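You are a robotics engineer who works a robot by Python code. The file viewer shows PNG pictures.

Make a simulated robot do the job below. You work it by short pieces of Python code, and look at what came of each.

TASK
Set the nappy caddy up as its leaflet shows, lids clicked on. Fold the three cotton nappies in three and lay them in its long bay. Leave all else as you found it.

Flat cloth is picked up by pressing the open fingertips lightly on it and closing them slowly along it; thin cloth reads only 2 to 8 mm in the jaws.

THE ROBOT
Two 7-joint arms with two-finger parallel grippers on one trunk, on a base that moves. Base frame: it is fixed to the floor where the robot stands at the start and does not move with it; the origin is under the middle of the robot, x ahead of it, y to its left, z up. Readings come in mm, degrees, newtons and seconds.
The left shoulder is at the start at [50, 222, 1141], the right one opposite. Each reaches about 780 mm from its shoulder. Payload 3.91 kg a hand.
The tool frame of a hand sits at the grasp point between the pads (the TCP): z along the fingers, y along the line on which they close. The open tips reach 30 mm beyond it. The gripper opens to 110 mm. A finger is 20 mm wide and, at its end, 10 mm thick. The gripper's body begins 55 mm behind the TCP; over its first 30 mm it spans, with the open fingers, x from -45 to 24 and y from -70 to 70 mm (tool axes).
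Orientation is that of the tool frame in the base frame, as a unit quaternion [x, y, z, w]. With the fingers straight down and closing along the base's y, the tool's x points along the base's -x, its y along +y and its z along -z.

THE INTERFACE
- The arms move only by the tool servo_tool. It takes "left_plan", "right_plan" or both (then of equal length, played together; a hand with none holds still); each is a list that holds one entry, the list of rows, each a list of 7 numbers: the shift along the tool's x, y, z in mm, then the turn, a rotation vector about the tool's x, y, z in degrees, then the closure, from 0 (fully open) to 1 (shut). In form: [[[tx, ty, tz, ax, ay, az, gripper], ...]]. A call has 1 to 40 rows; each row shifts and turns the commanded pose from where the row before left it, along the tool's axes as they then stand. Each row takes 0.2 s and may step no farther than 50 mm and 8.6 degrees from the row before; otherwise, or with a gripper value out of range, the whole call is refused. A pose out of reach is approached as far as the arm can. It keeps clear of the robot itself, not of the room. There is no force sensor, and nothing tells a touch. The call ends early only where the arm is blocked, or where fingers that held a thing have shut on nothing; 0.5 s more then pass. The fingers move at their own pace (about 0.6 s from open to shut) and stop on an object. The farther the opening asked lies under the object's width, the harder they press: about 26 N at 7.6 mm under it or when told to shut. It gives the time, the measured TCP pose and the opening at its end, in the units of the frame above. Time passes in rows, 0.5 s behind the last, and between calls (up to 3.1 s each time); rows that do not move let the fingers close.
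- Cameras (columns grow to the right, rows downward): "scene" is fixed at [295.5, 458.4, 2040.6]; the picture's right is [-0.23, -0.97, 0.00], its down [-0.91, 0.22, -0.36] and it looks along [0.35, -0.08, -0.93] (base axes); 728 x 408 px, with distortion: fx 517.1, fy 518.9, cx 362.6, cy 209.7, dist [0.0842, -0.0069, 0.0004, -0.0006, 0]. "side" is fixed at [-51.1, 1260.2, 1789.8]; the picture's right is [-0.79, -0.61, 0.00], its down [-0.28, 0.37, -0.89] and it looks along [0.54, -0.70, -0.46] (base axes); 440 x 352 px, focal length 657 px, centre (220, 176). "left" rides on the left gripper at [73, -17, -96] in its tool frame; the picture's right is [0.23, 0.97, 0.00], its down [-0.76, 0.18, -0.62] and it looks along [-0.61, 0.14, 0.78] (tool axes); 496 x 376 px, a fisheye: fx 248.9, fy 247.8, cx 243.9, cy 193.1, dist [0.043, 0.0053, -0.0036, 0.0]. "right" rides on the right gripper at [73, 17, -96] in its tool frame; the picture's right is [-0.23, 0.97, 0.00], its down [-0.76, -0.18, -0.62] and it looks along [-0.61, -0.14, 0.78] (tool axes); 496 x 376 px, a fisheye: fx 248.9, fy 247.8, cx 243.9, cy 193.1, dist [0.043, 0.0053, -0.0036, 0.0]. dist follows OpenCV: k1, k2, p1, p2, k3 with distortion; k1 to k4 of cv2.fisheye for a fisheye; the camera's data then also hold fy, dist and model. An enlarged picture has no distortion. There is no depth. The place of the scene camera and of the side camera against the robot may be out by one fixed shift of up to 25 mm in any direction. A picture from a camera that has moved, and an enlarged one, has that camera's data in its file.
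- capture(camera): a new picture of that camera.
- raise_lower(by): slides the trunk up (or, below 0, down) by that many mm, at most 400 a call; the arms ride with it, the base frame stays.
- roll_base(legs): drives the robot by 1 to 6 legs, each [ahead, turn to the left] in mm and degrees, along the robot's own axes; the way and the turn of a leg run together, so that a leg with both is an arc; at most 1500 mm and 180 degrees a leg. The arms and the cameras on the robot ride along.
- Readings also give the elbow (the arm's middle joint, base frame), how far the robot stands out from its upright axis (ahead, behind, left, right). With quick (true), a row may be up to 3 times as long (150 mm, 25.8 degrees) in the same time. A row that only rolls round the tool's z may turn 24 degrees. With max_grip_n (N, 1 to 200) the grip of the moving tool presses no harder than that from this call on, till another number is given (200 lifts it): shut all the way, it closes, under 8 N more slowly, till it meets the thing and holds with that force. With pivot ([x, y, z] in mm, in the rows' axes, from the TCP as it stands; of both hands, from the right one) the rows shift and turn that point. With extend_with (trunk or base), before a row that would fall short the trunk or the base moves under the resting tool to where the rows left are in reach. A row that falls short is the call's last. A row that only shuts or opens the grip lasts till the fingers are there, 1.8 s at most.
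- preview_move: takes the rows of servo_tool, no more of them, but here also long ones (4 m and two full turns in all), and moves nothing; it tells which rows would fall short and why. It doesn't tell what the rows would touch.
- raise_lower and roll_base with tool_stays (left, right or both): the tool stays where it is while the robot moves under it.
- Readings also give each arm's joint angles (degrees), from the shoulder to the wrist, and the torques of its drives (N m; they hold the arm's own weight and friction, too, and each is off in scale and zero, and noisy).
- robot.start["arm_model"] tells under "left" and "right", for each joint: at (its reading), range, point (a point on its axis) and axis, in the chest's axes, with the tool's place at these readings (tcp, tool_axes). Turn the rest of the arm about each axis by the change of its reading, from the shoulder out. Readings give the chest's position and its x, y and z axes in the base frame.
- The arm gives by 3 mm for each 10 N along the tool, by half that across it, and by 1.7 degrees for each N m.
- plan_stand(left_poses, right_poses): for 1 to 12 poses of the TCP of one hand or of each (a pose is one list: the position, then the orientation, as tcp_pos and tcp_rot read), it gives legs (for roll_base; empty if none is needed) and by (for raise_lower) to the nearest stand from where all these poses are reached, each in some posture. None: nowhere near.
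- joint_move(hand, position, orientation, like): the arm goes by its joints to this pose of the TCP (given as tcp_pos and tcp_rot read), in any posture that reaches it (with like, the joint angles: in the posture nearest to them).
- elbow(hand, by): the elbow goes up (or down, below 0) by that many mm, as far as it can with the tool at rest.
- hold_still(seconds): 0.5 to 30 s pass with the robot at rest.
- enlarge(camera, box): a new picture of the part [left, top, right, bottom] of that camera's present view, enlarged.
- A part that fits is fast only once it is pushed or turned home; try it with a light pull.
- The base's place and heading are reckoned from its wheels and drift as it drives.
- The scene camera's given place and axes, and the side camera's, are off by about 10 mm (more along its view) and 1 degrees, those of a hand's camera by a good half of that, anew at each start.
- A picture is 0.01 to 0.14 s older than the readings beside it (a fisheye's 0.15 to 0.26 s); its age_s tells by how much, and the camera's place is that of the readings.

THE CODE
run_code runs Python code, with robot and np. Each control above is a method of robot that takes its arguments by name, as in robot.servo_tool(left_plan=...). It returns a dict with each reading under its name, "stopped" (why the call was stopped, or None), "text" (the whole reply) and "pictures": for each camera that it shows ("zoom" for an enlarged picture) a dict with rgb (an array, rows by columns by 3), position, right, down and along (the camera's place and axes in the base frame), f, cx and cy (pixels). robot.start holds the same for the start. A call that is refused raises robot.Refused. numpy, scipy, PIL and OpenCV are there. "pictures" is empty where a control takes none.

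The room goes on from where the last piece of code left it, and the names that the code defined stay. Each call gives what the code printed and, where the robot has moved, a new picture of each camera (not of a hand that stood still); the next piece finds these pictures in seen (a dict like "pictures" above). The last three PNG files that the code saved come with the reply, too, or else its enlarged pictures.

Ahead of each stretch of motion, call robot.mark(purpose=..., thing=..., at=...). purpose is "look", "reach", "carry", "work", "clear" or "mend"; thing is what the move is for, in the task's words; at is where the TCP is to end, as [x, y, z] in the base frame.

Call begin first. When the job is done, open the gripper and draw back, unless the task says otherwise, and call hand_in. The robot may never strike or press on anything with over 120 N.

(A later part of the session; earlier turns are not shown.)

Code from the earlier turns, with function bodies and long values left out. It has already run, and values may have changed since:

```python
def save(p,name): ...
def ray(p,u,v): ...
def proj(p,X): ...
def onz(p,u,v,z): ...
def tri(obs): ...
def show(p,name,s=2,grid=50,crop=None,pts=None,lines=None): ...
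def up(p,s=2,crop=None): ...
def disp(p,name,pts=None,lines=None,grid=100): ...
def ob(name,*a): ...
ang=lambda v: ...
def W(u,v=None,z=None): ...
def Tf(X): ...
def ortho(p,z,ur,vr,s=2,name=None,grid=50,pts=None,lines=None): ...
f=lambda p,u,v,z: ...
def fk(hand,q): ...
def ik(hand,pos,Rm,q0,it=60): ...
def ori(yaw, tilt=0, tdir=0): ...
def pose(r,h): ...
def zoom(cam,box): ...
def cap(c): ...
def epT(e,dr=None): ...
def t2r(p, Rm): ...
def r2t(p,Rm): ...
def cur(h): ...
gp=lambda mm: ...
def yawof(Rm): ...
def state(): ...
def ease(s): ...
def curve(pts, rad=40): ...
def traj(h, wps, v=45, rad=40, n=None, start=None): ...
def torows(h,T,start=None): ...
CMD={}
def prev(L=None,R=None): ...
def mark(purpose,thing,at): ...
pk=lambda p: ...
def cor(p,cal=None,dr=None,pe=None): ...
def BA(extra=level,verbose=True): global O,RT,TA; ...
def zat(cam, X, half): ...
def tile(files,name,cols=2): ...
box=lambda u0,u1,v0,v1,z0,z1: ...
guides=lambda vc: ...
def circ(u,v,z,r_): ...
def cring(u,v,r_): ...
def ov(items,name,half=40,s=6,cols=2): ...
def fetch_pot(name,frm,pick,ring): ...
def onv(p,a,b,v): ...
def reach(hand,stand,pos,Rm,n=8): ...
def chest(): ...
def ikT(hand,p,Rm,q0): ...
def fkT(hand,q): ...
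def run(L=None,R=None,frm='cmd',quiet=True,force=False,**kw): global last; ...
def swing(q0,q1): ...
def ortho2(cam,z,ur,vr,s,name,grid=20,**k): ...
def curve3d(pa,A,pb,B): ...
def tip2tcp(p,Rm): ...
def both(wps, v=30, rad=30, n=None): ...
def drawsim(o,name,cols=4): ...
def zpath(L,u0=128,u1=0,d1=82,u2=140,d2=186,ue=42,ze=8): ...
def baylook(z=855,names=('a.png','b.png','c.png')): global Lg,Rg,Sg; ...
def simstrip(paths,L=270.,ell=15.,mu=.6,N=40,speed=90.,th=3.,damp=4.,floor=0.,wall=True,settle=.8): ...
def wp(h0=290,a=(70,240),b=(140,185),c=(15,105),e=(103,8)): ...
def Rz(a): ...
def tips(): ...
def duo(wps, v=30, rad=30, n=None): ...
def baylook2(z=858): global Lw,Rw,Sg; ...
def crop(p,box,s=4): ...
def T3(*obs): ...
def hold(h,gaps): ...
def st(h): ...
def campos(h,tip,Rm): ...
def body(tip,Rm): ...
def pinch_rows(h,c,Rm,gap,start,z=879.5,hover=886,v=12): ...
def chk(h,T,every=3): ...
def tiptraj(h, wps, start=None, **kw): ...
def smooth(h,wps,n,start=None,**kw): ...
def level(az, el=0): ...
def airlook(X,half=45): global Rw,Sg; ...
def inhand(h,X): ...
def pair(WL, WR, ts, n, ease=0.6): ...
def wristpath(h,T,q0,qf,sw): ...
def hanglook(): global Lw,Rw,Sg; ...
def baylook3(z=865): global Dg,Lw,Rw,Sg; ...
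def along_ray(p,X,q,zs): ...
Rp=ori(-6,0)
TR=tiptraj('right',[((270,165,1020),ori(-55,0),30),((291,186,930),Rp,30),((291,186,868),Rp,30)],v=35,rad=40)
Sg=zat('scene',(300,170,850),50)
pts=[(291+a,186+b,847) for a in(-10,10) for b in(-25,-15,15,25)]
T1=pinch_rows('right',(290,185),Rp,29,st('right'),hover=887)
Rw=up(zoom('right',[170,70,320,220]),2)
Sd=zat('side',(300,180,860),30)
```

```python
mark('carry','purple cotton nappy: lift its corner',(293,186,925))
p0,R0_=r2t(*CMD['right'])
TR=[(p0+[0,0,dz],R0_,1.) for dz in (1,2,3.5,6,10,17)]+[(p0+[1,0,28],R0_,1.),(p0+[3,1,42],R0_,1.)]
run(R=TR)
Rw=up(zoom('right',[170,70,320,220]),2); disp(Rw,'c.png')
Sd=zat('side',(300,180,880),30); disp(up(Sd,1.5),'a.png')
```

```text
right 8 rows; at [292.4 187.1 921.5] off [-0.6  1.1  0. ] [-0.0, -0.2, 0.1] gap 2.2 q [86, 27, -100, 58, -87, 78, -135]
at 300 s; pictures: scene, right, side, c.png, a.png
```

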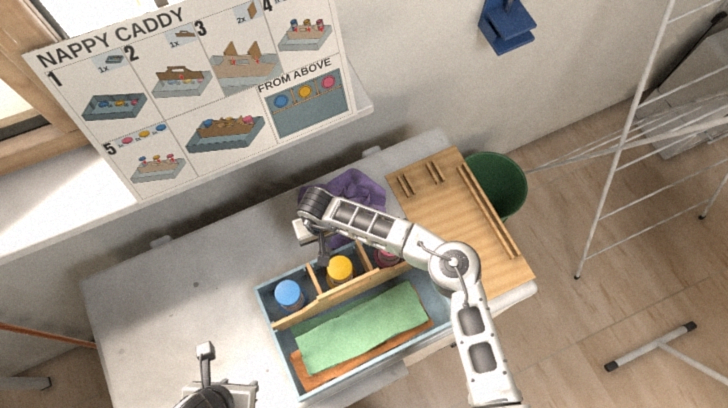

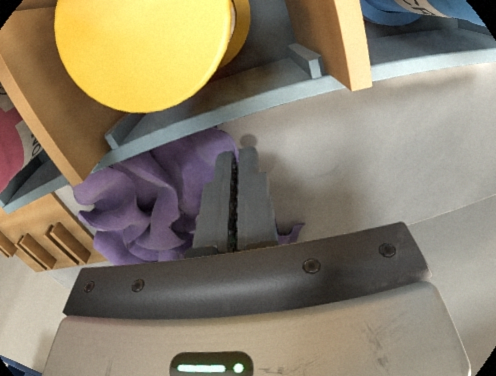

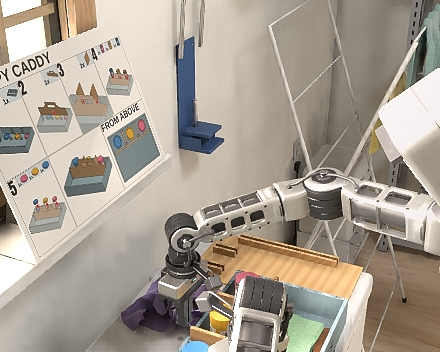

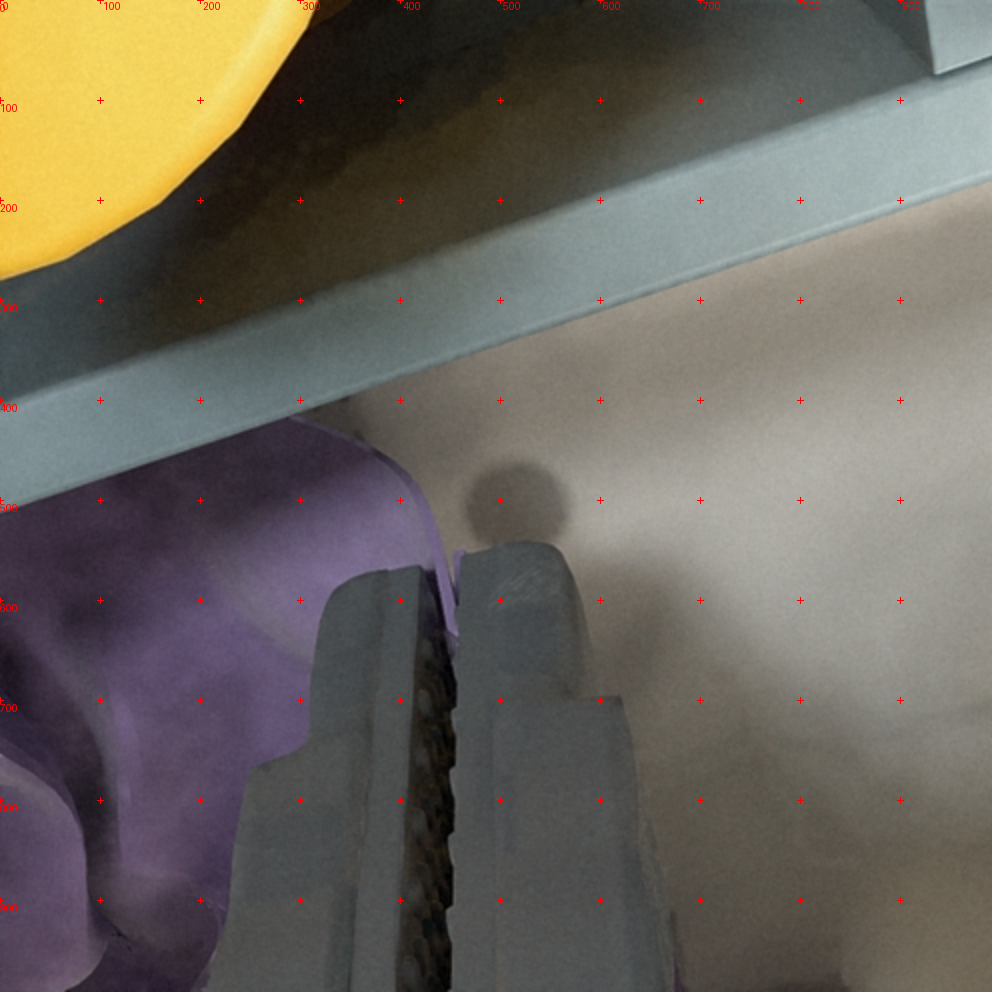

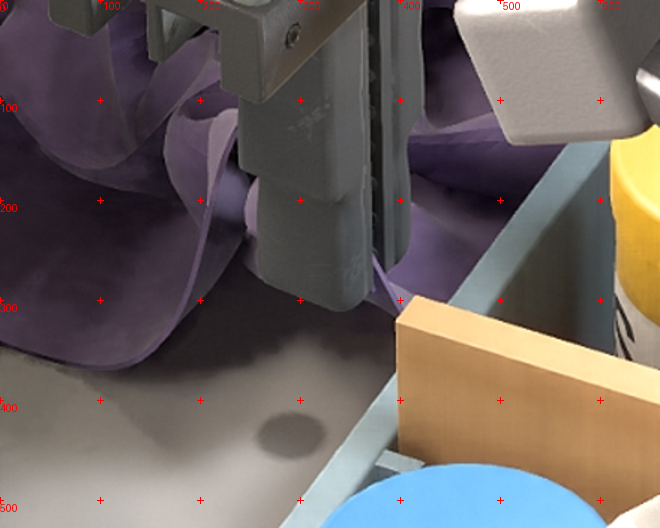

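```python
print('scene at',Tf(cap('scene')['position']),'side at',Tf(cap('side')['position']))
Rh=ori(-55,62,35)
TR=tiptraj('right',[((308,190,1000),ori(-15,14,60),None),((315,195,1150),ori(-33,36,45),None),((312,200,1280),ori(-48,54,38),None),((305,205,1360),Rh,None)],v=[30,34,30,22],rad=60)
print(len(TR)); chk('right',TR,3)
Rq=level(-55,15)
TL=tiptraj('left',[((175,380,1070),Rq,34)],n=len(TR))
chk('left',TL,4)
print(np.round(body((175,380,1070),Rq)))
for h in('left','right'): print([j['range'] for j in robot.start['arm_model'][h]['joints']] if 'joints' in robot.start['arm_model'][h] else robot.start['arm_model'][h].keys())
```

```text
scene at [ -72.4  272.2 2040.6] side at [-226.8 1132.1 1789.8]
18
right 0 [87, 28, -100, 59, -86, 78, -135] 0.1
right 3 [94, 35, -94, 66, -82, 78, -128] 0.0
right 6 [100, 43, -89, 76, -80, 74, -115] 0.0
right 9 [106, 49, -84, 83, -81, 69, -100] 0.0
right 12 [112, 51, -81, 87, -85, 64, -85] 0.0
right 15 [117, 50, -79, 86, -86, 64, -78] 0.0
right 17 [119, 48, -78, 84, -87, 64, -75] 0.1
left 0 [89, 40, -78, 122, -94, 87, 44] 0.1
left 4 [85, 45, -75, 126, -101, 74, 37] 0.0
left 8 [78, 50, -73, 126, -108, 58, 30] 0.0
left 12 [71, 52, -72, 124, -113, 40, 21] 0.0
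left 16 [66, 51, -74, 117, -109, 21, 5] 0.1
left 17 [66, 50, -74, 116, -107, 19, 3] 0.0
[[ 176.  501. 1050.]
 [  61.  420. 1050.]
 [ 186.  486. 1116.]
 [  72.  406. 1116.]]
dict_keys(['at', 'range', 'point', 'axis', 'slides', 'tcp', 'tool_axes'])
dict_keys(['at', 'range', 'point', 'axis', 'slides', 'tcp', 'tool_axes'])
at 300 s; pictures: none, as the robot has not moved
```

```python
Rq=level(-55,25)
TR=tiptraj('right',[((308,190,1000),ori(-15,14,60),None),((315,195,1150),ori(-33,36,45),None),((312,200,1280),ori(-48,54,38),None),((305,205,1360),Rh,None)],v=[28,32,26,16],rad=60)
TL=tiptraj('left',[((170,390,1075),Rq,34)],n=len(TR))
print(len(TR)); chk('left',TL,6)
mark('carry','purple cotton nappy: let it hang by one corner',tip2tcp((305,205,1360),Rh))
run(L=TL,R=TR)
Sg=up(zat('scene',(290,220,1100),75),1.5); disp(Sg,'a.png')
Dg=up(zat('side',(290,220,1140),130),2.5); disp(Dg,'b.png')
Lw=up(zoom('left',[100,0,400,200]),2); disp(Lw,'c.png')
```

```text
21
left 0 [89, 40, -78, 122, -93, 87, 44] 0.0
left 6 [85, 45, -75, 124, -100, 74, 35] 0.0
left 12 [78, 49, -72, 124, -105, 57, 24] 0.0
left 18 [71, 50, -71, 119, -104, 38, 8] 0.0
left 20 [70, 50, -70, 117, -102, 34, 3] 0.1
left 21 rows; at [ 152.1  416.3 1089.5] off [ 0.   0.7 -0.1] [-0.0, -0.1, 0.2] gap 34.2 q [69, 50, -70, 117, -103, 35, 3]
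right 21 rows; at [ 279.9  187.9 1376.5] off [-0.2  0.4  0.3] [-0.0, -0.0, 0.3] gap 2.2 q [120, 48, -79, 84, -86, 64, -75]
at 307 s; pictures: scene, right, left, side, a.png, b.png, c.png
```

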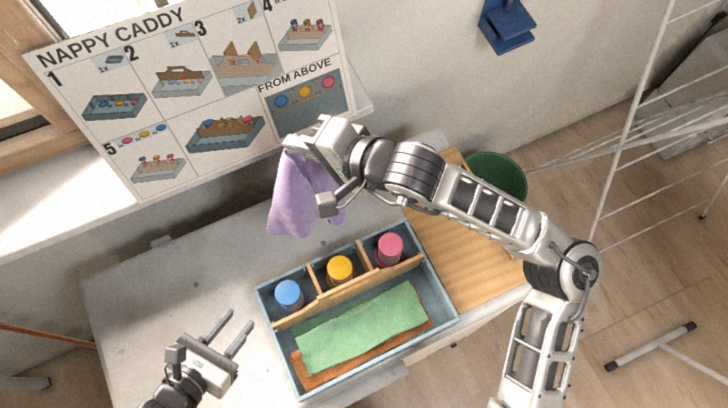

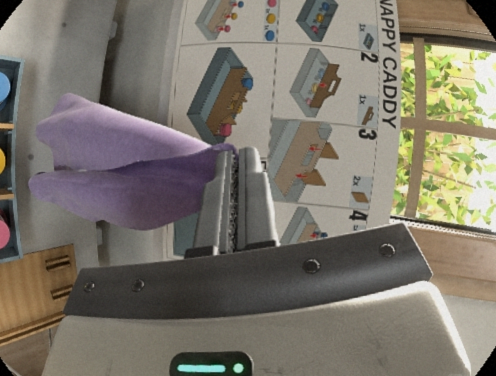

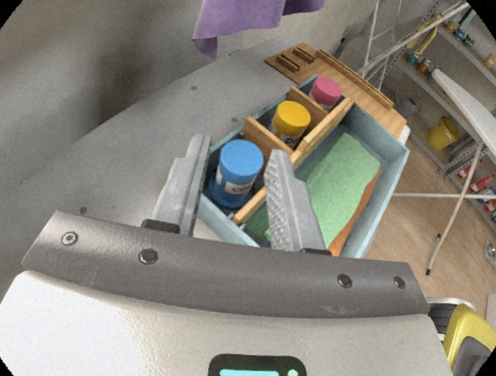

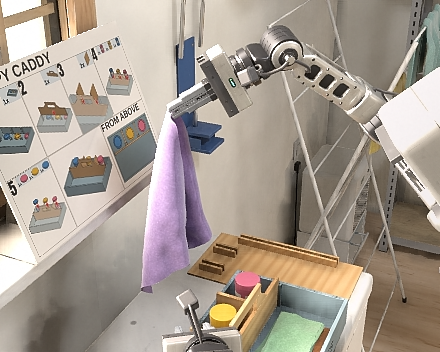

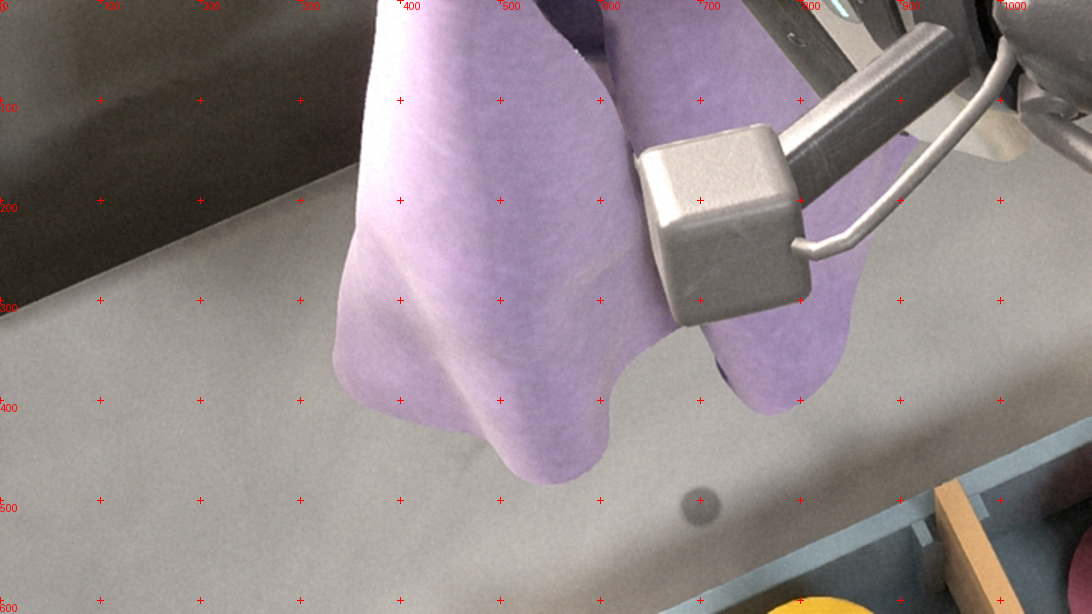

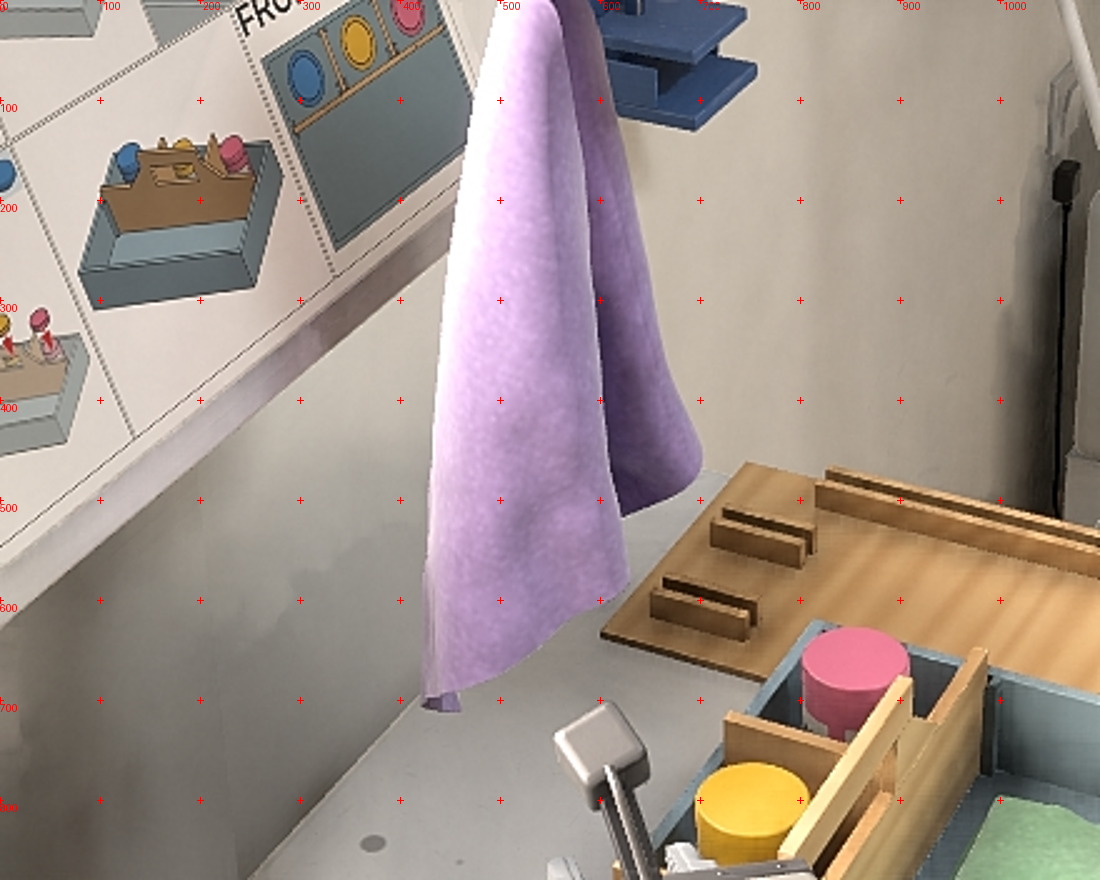

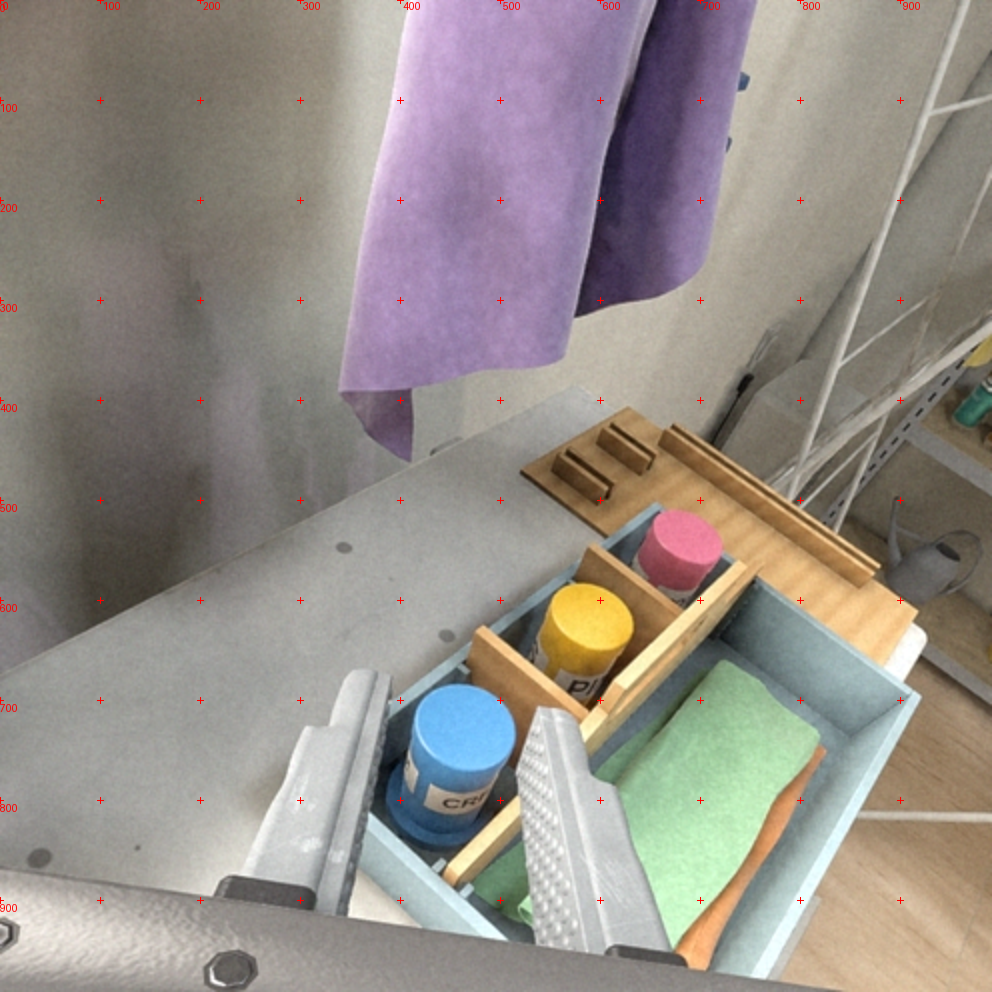

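```python
print('C',T3((Lw,411,461),(Dg,460,711)))
Rw=up(zoom('right',[10,60,270,260]),2); disp(Rw,'c.png')
Sg=up(zoom('scene',[240,120,400,260]),2); disp(Sg,'a.png')
Dg2=up(zoom('side',[120,80,250,310]),3); disp(Dg2,'b.png')
```

```text
C (array([362.8, 186.8, 950.4]), [3.4, 3.4])
at 312 s; pictures: c.png, a.png, b.png
```

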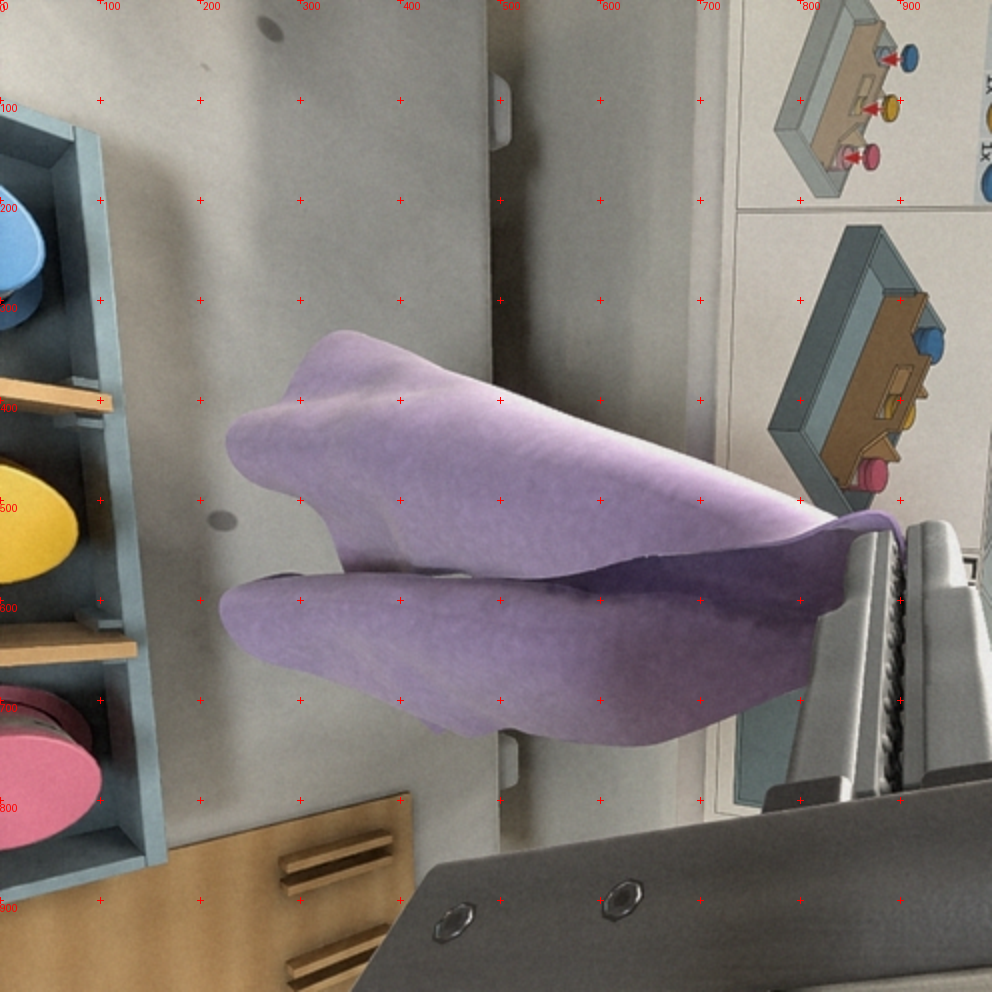

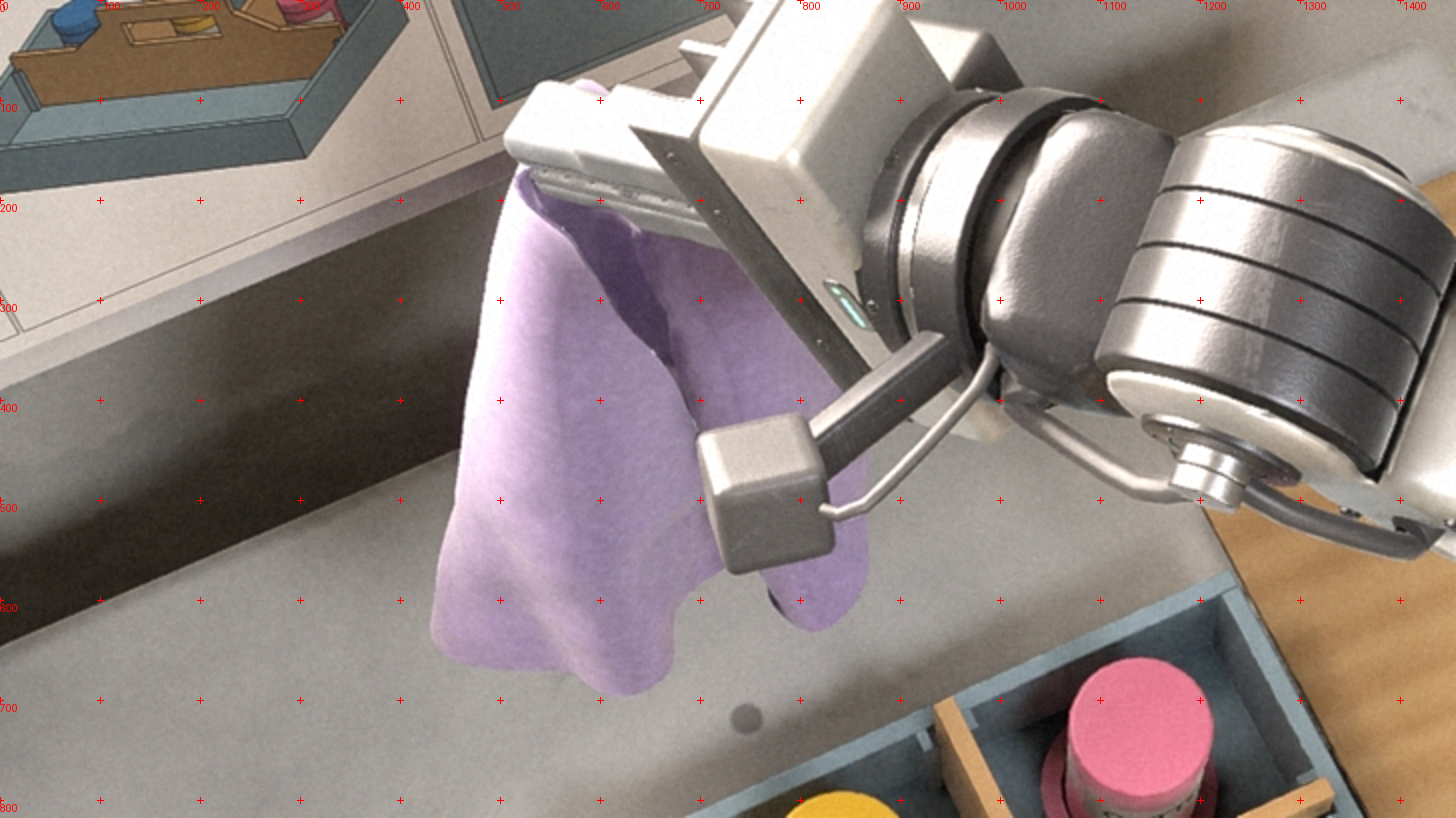

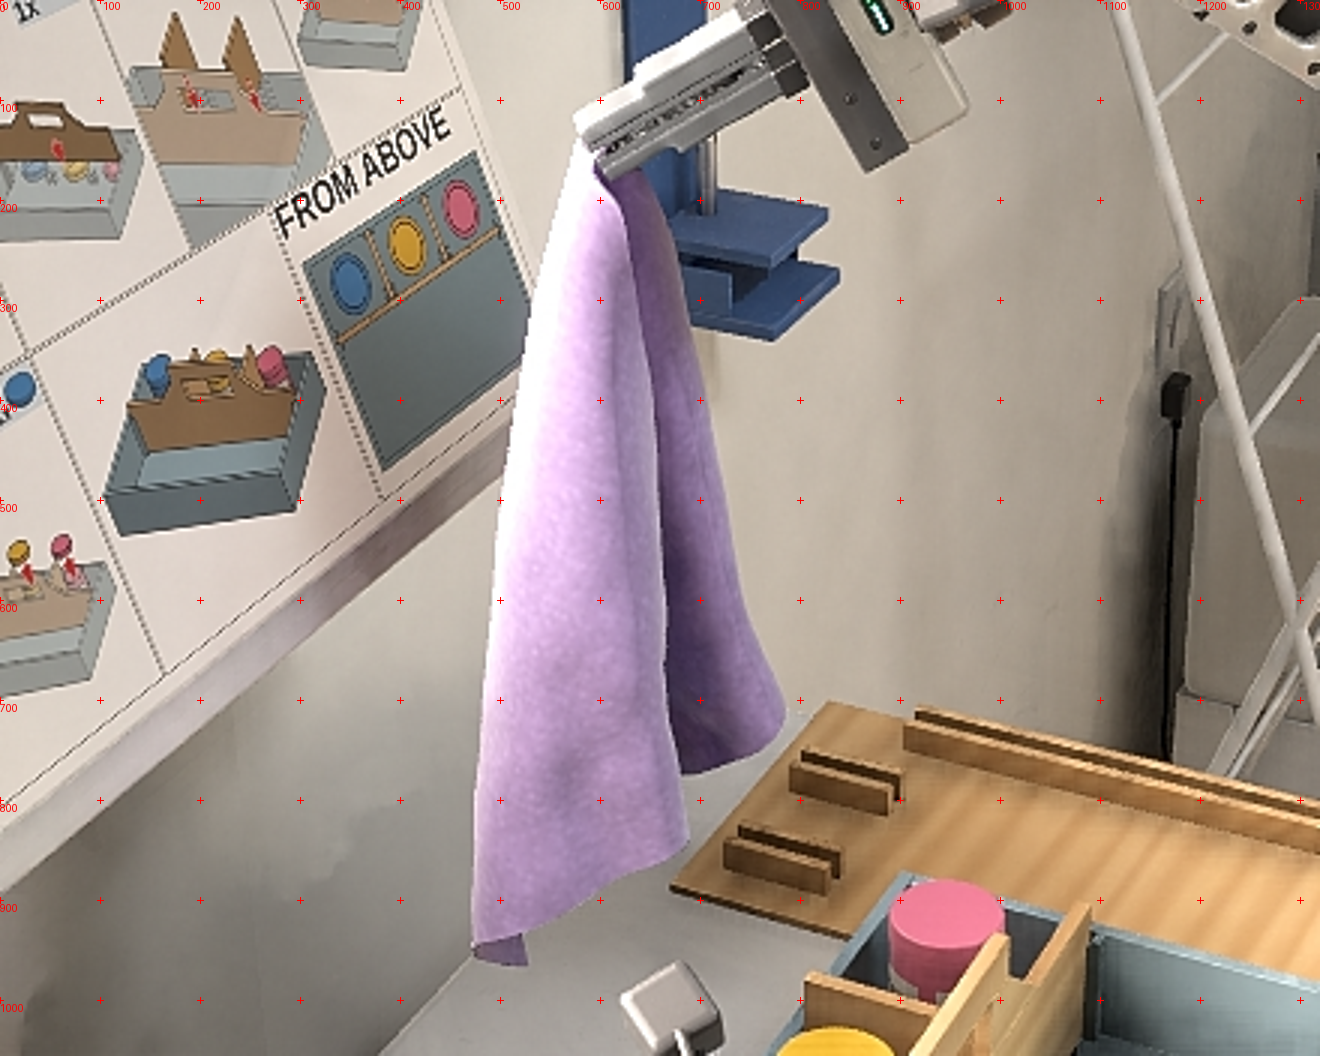

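```python
Rz_=up(zoom('right',[70,180,190,260]),2); disp(Rz_,'c.png')
tp=tips()['right'][0]
def ray_at(p,x,y,d,c):
    best=None
    for z in np.arange(900,1360,1.):
        X=np.array(f(p,x,y,z)); e=abs(np.linalg.norm(X-c)-d)
        if best is None or e<best[0]: best=(e,X)
    return best[1]
for nm,(x,y),d in[('D',(440,735),290),('fl3',(222,605),315),('fl1',(227,440),310),('fl2',(340,332),350),('hem',(345,570),290),('AD',(640,745),150)]:
    print(nm,ray_at(Rw,x,y,d,tp))
print(T3((Rw,340,332),(Sg,432,640)),T3((Rw,227,440),(Sg,630,693)),T3((Rw,222,605),(Sg,812,630)))
print(robot.start['arm_model']['right']['range'])
```

```text
D [ 319.1   98.9 1090. ]
fl3 [ 256.7  161.8 1052. ]
fl1 [ 261.4  230.6 1054. ]
fl2 [ 310.8  292.  1021. ]
hem [ 291.6  178.6 1072. ]
AD [ 324.9  125.  1235. ]
(array([ 303.2,  286.5, 1056.6]), [4.1, 4.1]) (array([ 265.7,  232.9, 1039.7]), [1.7, 1.7]) (array([ 252.3,  167.2, 1067.5]), [3.7, 3.7])
[[-66.0, 170.0], [-23.0, 147.0], [-147.0, 147.0], [2.0, 144.0], [-164.0, 164.0], [-115.0, 115.0], [-172.0, 172.0]]
at 312 s; pictures: c.png
```

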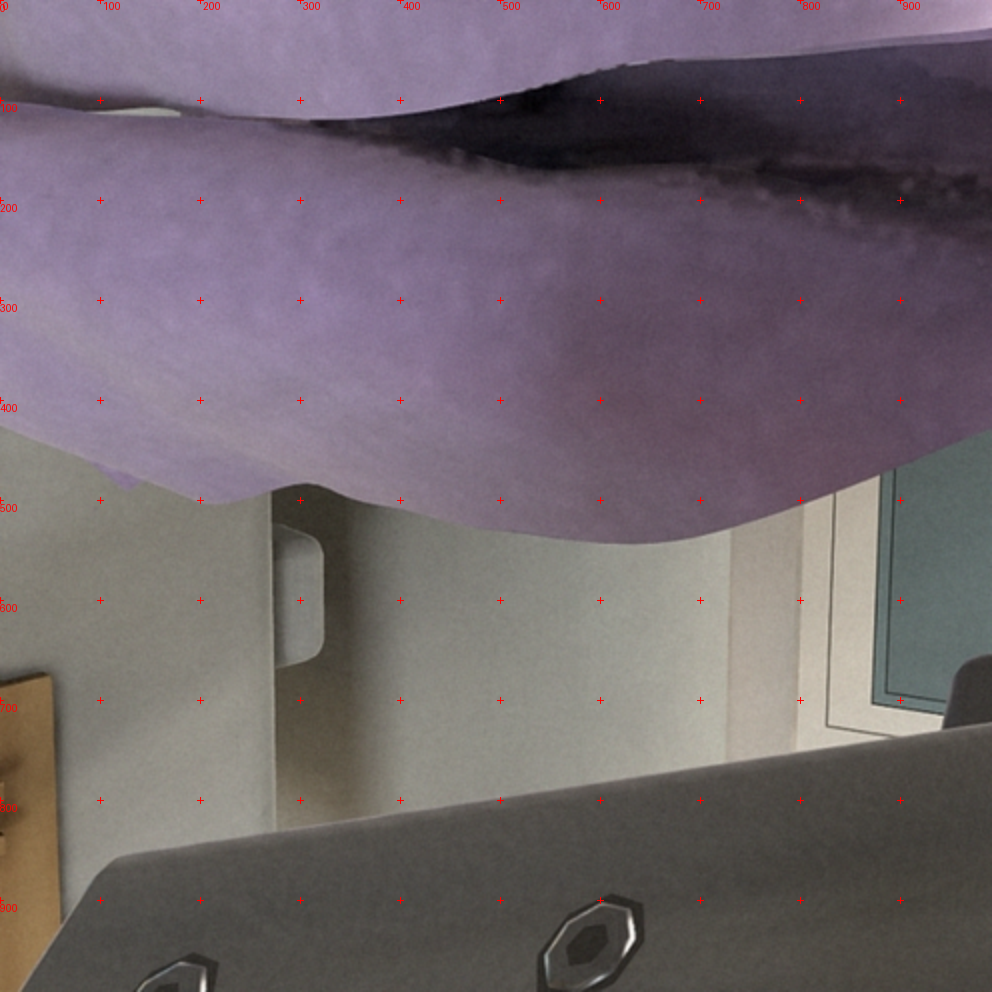

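```python
Rh2=ori(-238,52,30)
TR=tiptraj('right',[((303,205,1355),ori(-146,58,33),None),((298,205,1345),Rh2,None)],v=20,rad=2)
print(len(TR)); chk('right',TR,4)
mark('carry','purple cotton nappy: turn its next corner to the left hand',tip2tcp((298,205,1345),Rh2))
run(R=TR)
Sg=up(zoom('scene',[240,120,400,260]),2); disp(Sg,'a.png')
Dg=up(zoom('side',[120,80,250,310]),3); disp(Dg,'b.png')
Lw=up(zoom('left',[130,0,360,170]),2); disp(Lw,'c.png')
```

```text
24
right 0 [120, 49, -79, 84, -87, 64, -72] 0.1
right 4 [121, 48, -80, 85, -88, 65, -39] 0.1
right 8 [121, 47, -81, 84, -87, 67, -7] 0.1
right 12 [122, 46, -82, 83, -87, 68, 25] 0.2
right 16 [123, 46, -83, 83, -88, 70, 58] 0.1
right 20 [124, 44, -84, 81, -87, 72, 90] 0.1
right 23 [125, 44, -84, 80, -85, 73, 107] 0.0
right 24 rows; at [ 274.3  191.7 1366.1] off [-0.2  0.3 -0.1] [0.0, 0.2, 0.3] gap 2.5 q [124, 44, -83, 80, -86, 74, 107]
at 319 s; pictures: scene, right, side, a.png, b.png, c.png
```

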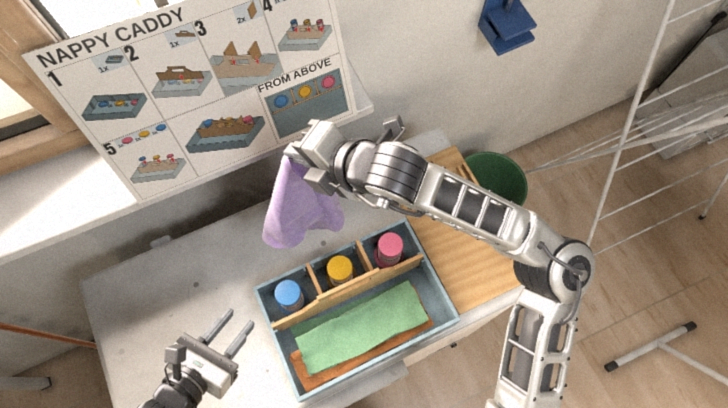

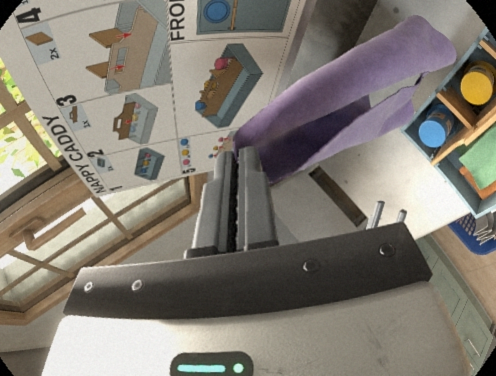

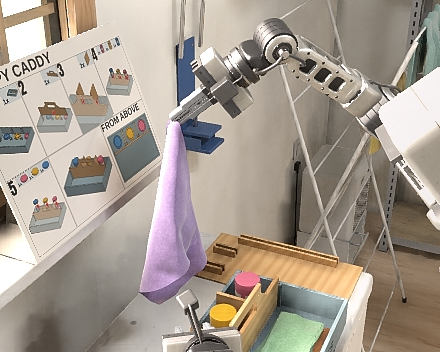

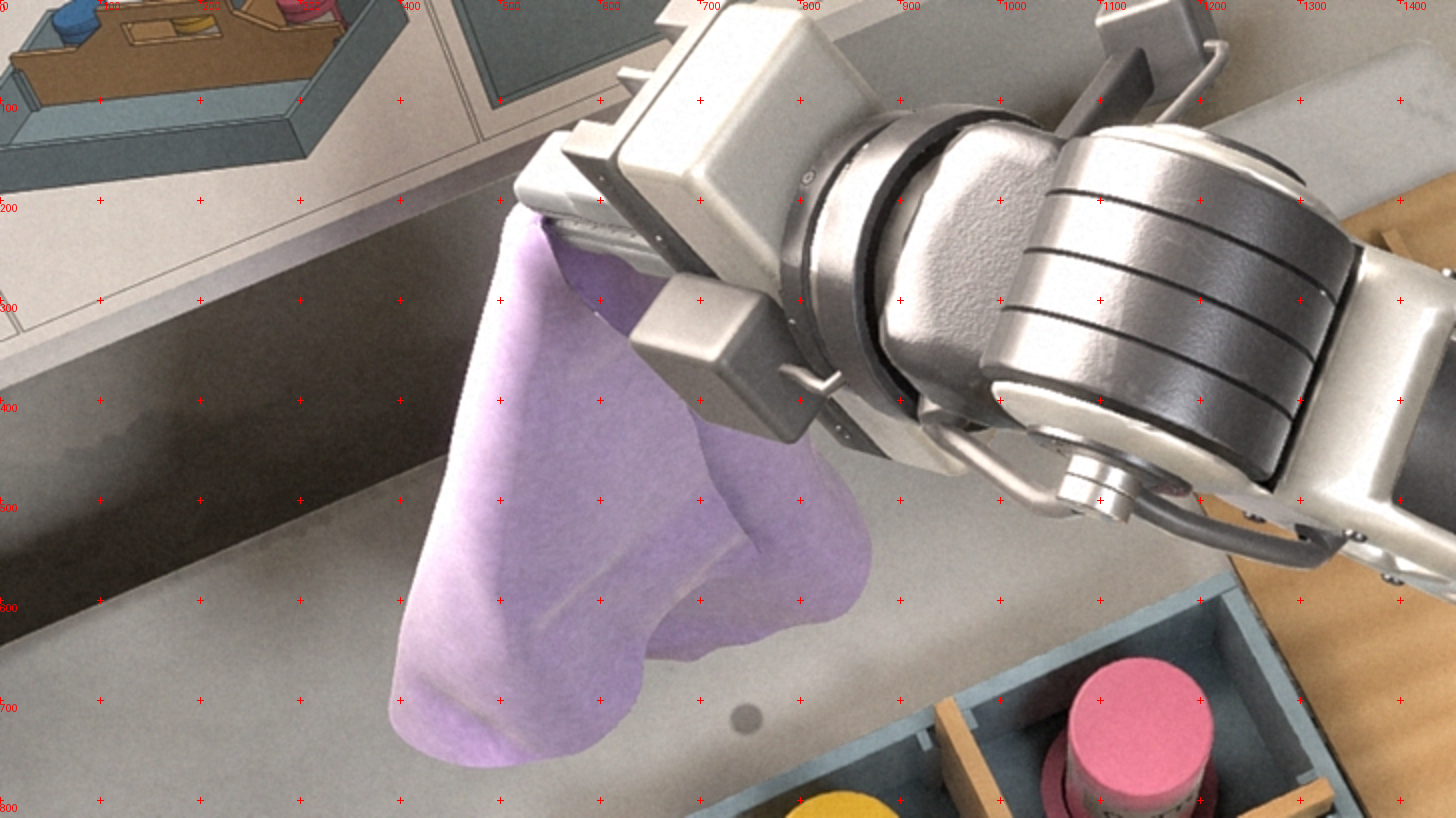

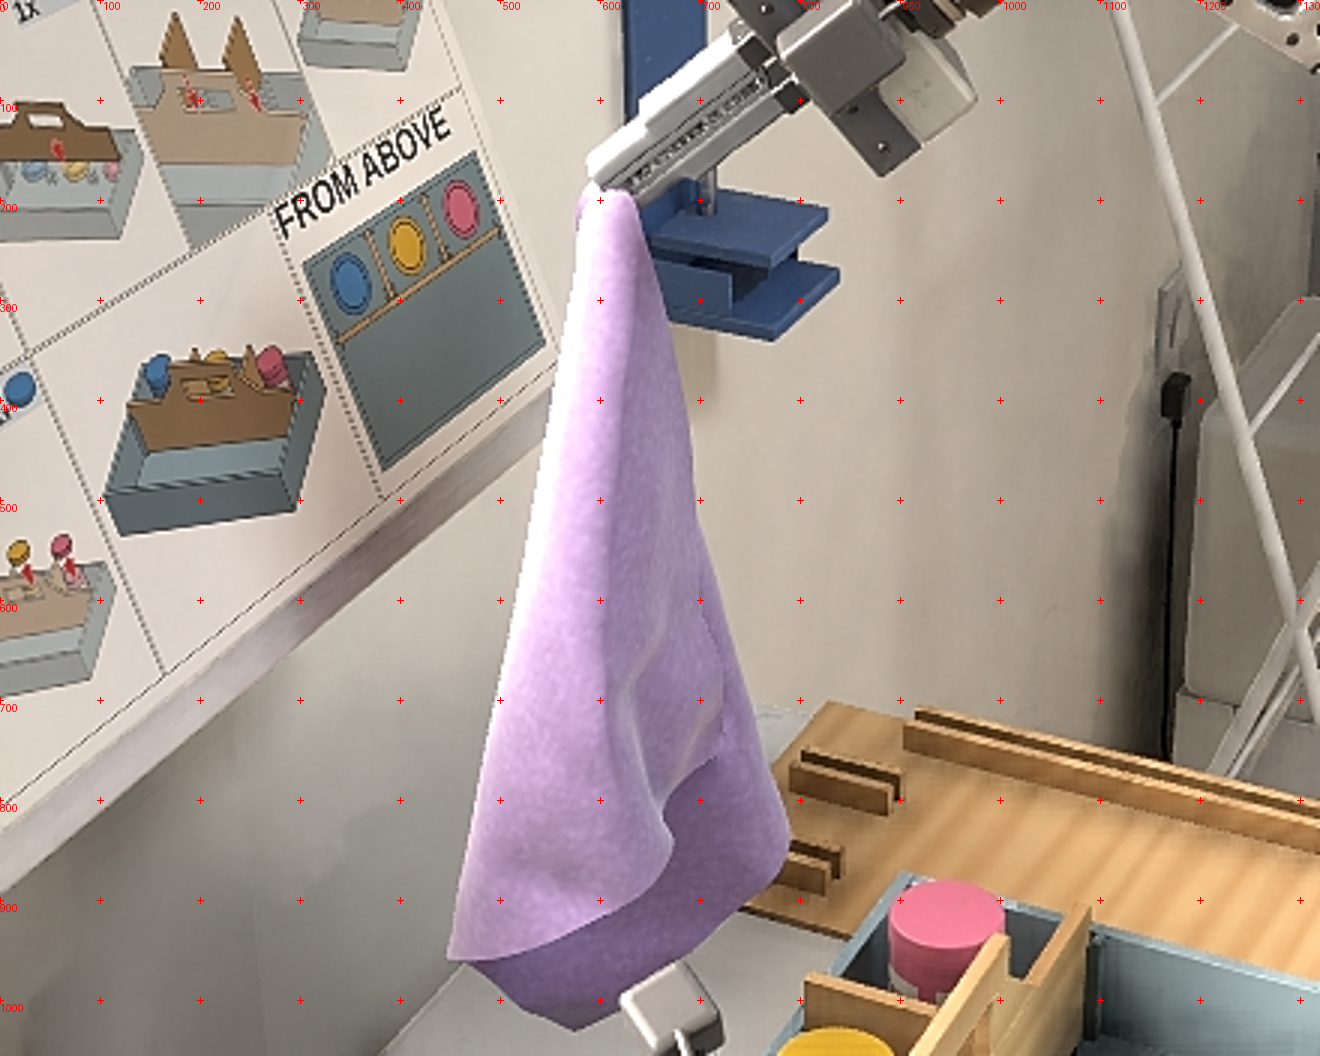

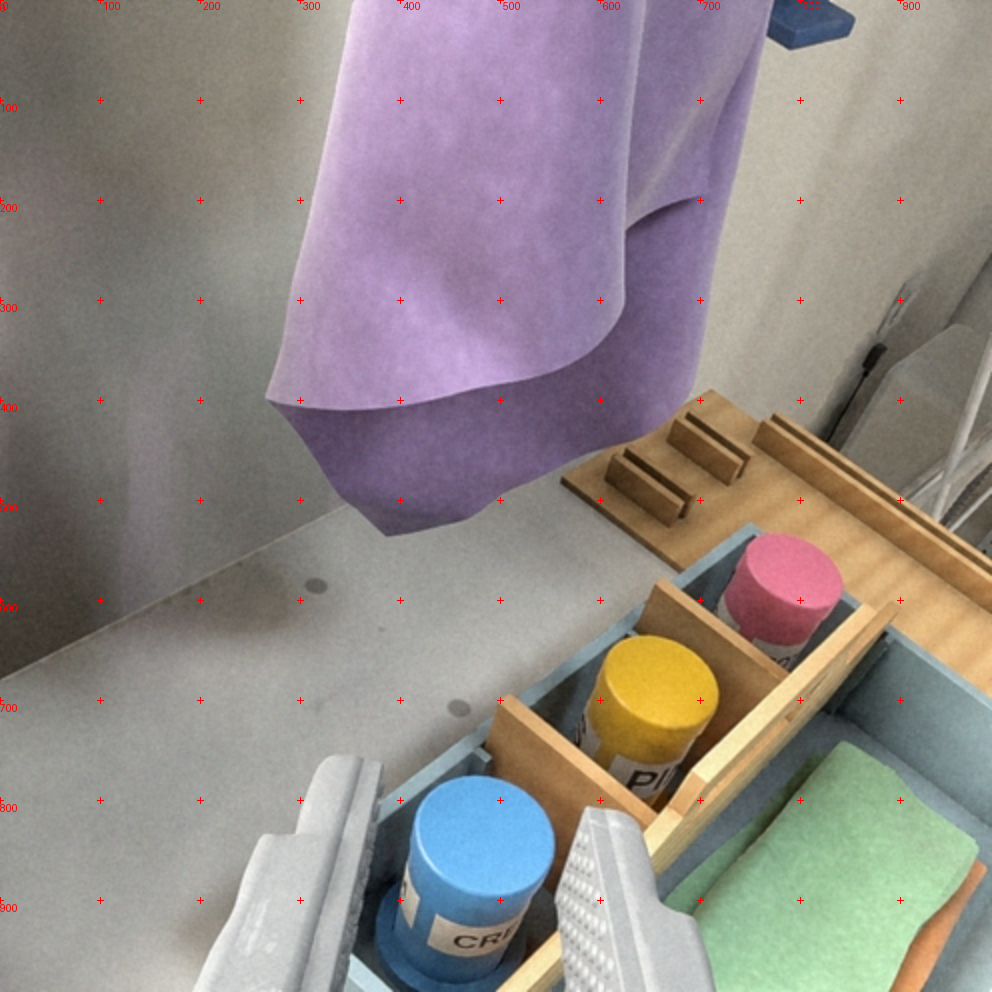

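```python
Rw=up(zoom('right',[290,10,470,190]),2); disp(Rw,'c.png')
Sg2=up(zoom('scene',[280,180,350,250]),2); disp(Sg2,'a.png')
Lw2=up(zoom('left',[250,0,330,60]),2); disp(Lw2,'b.png')
print('D',T3((Sg,760,551),(Dg,718,757),(Lw,700,197)))
print('C',T3((Dg,575,1030),(Lw,388,535)))
```

```text
D (array([ 271.3,  176.3, 1086.3]), [5.9, 6.7, 2.6])
C (array([ 259.4,  317.5, 1041.6]), [0.5, 0.5])
at 321 s; pictures: c.png, a.png, b.png
```

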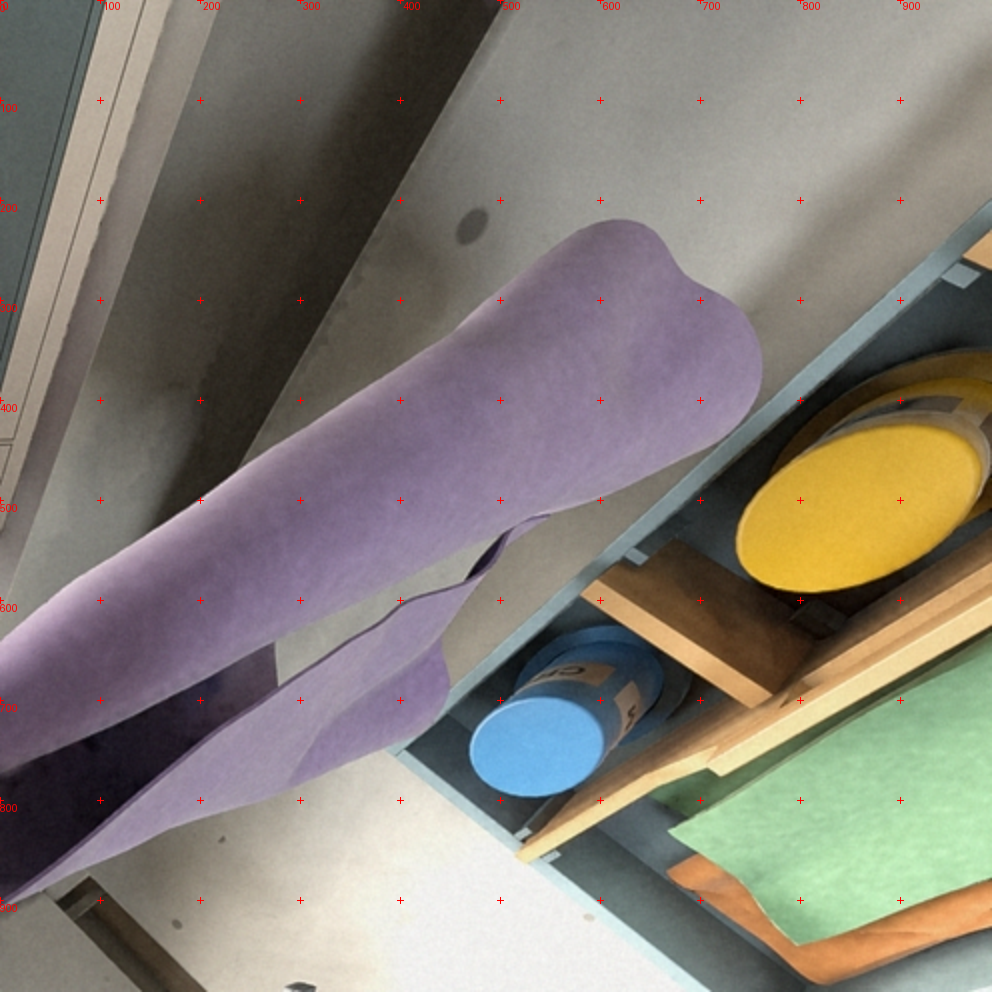

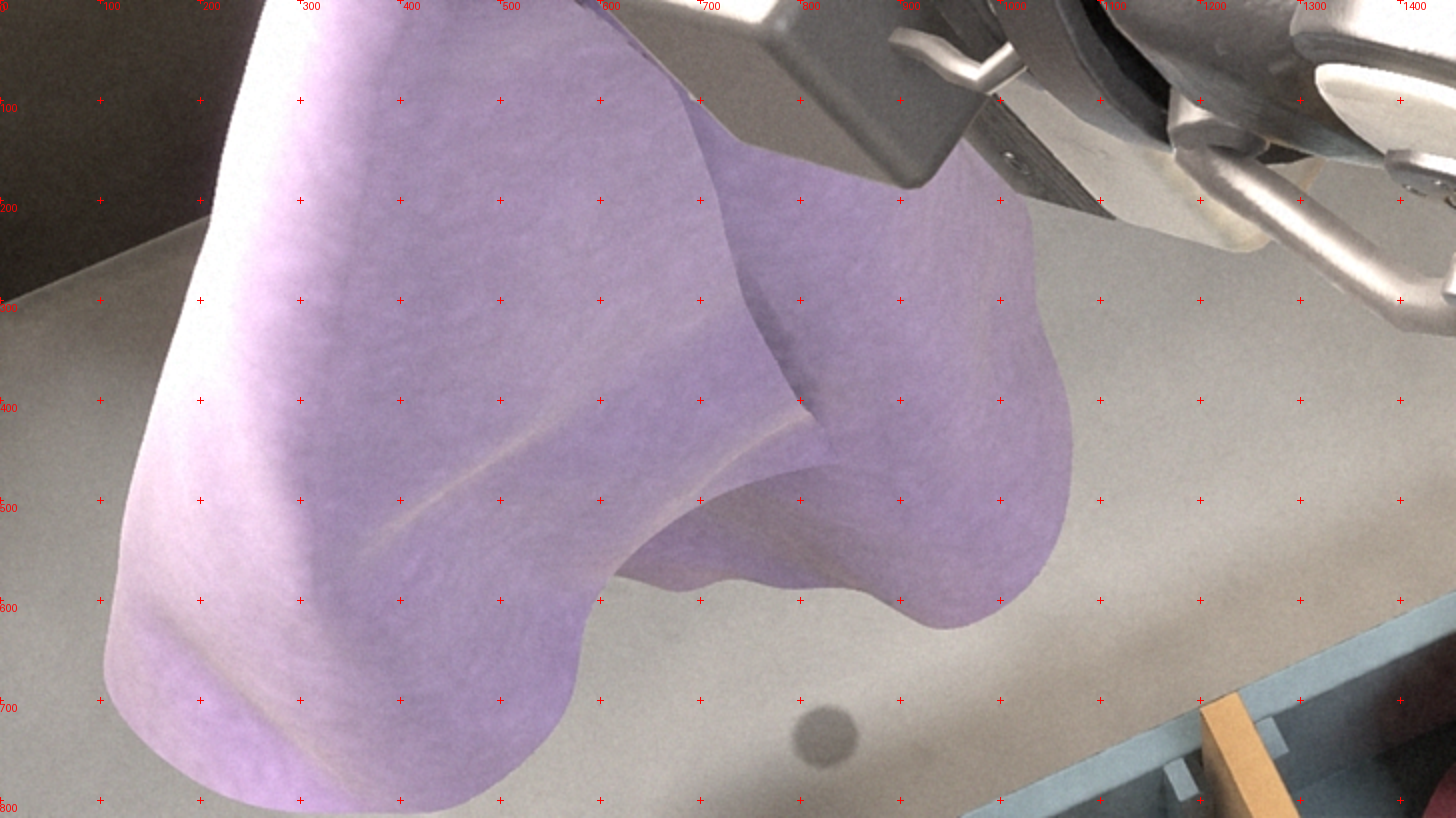

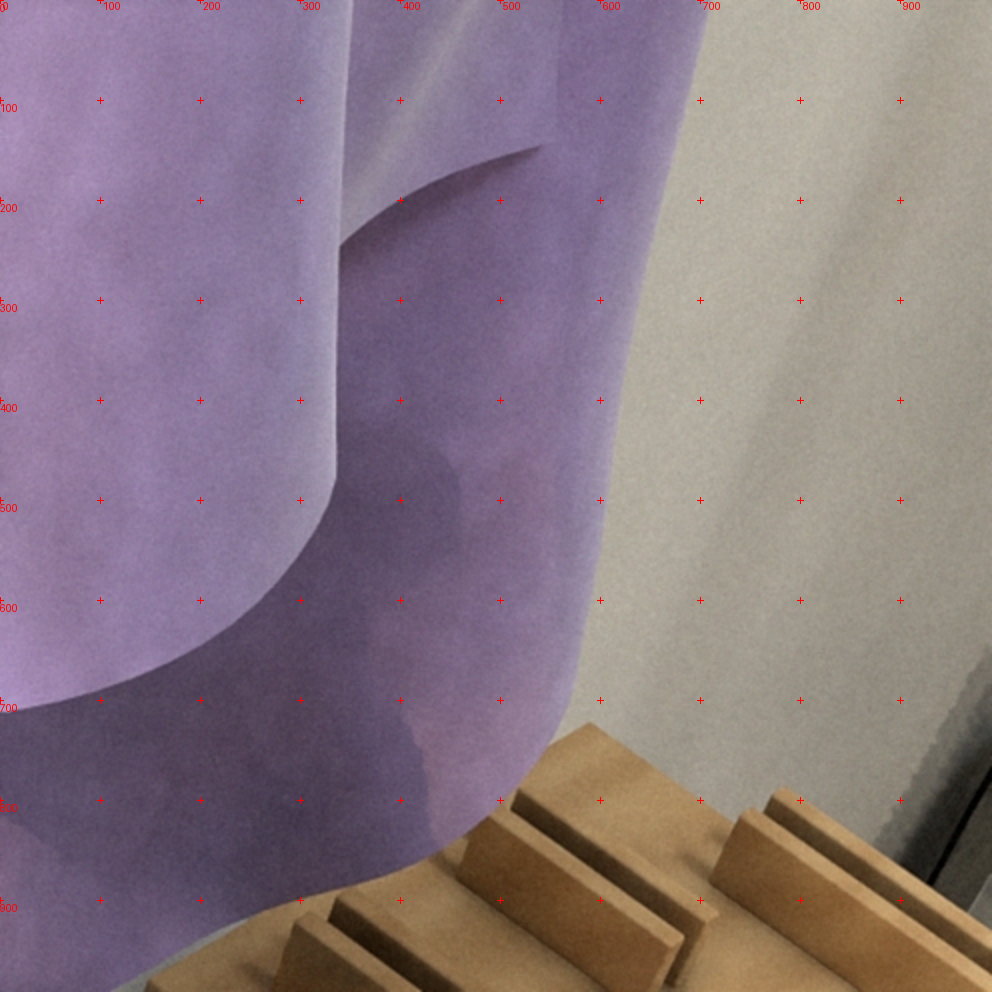

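```python
import time
print('D',T3((Sg2,838,462),(Lw2,543,145)),T3((Sg2,838,462),(Rw,552,514)),T3((Sg2,838,462),(Rw,552,514),(Lw2,543,145)))
import os; print(os.cpu_count())
try:
    import numba; print('numba')
except Exception as e: print(e)
```

```text
D (array([ 267.8,  183.7, 1091.7]), [0.8, 0.8]) (array([ 267.4,  184.2, 1093.3]), [1.2, 1.2]) (array([ 267.9,  184.5, 1092.2]), [1.4, 1.1, 0.4])
2
No module named 'numba'
at 321 s; pictures: none, as the robot has not moved
```

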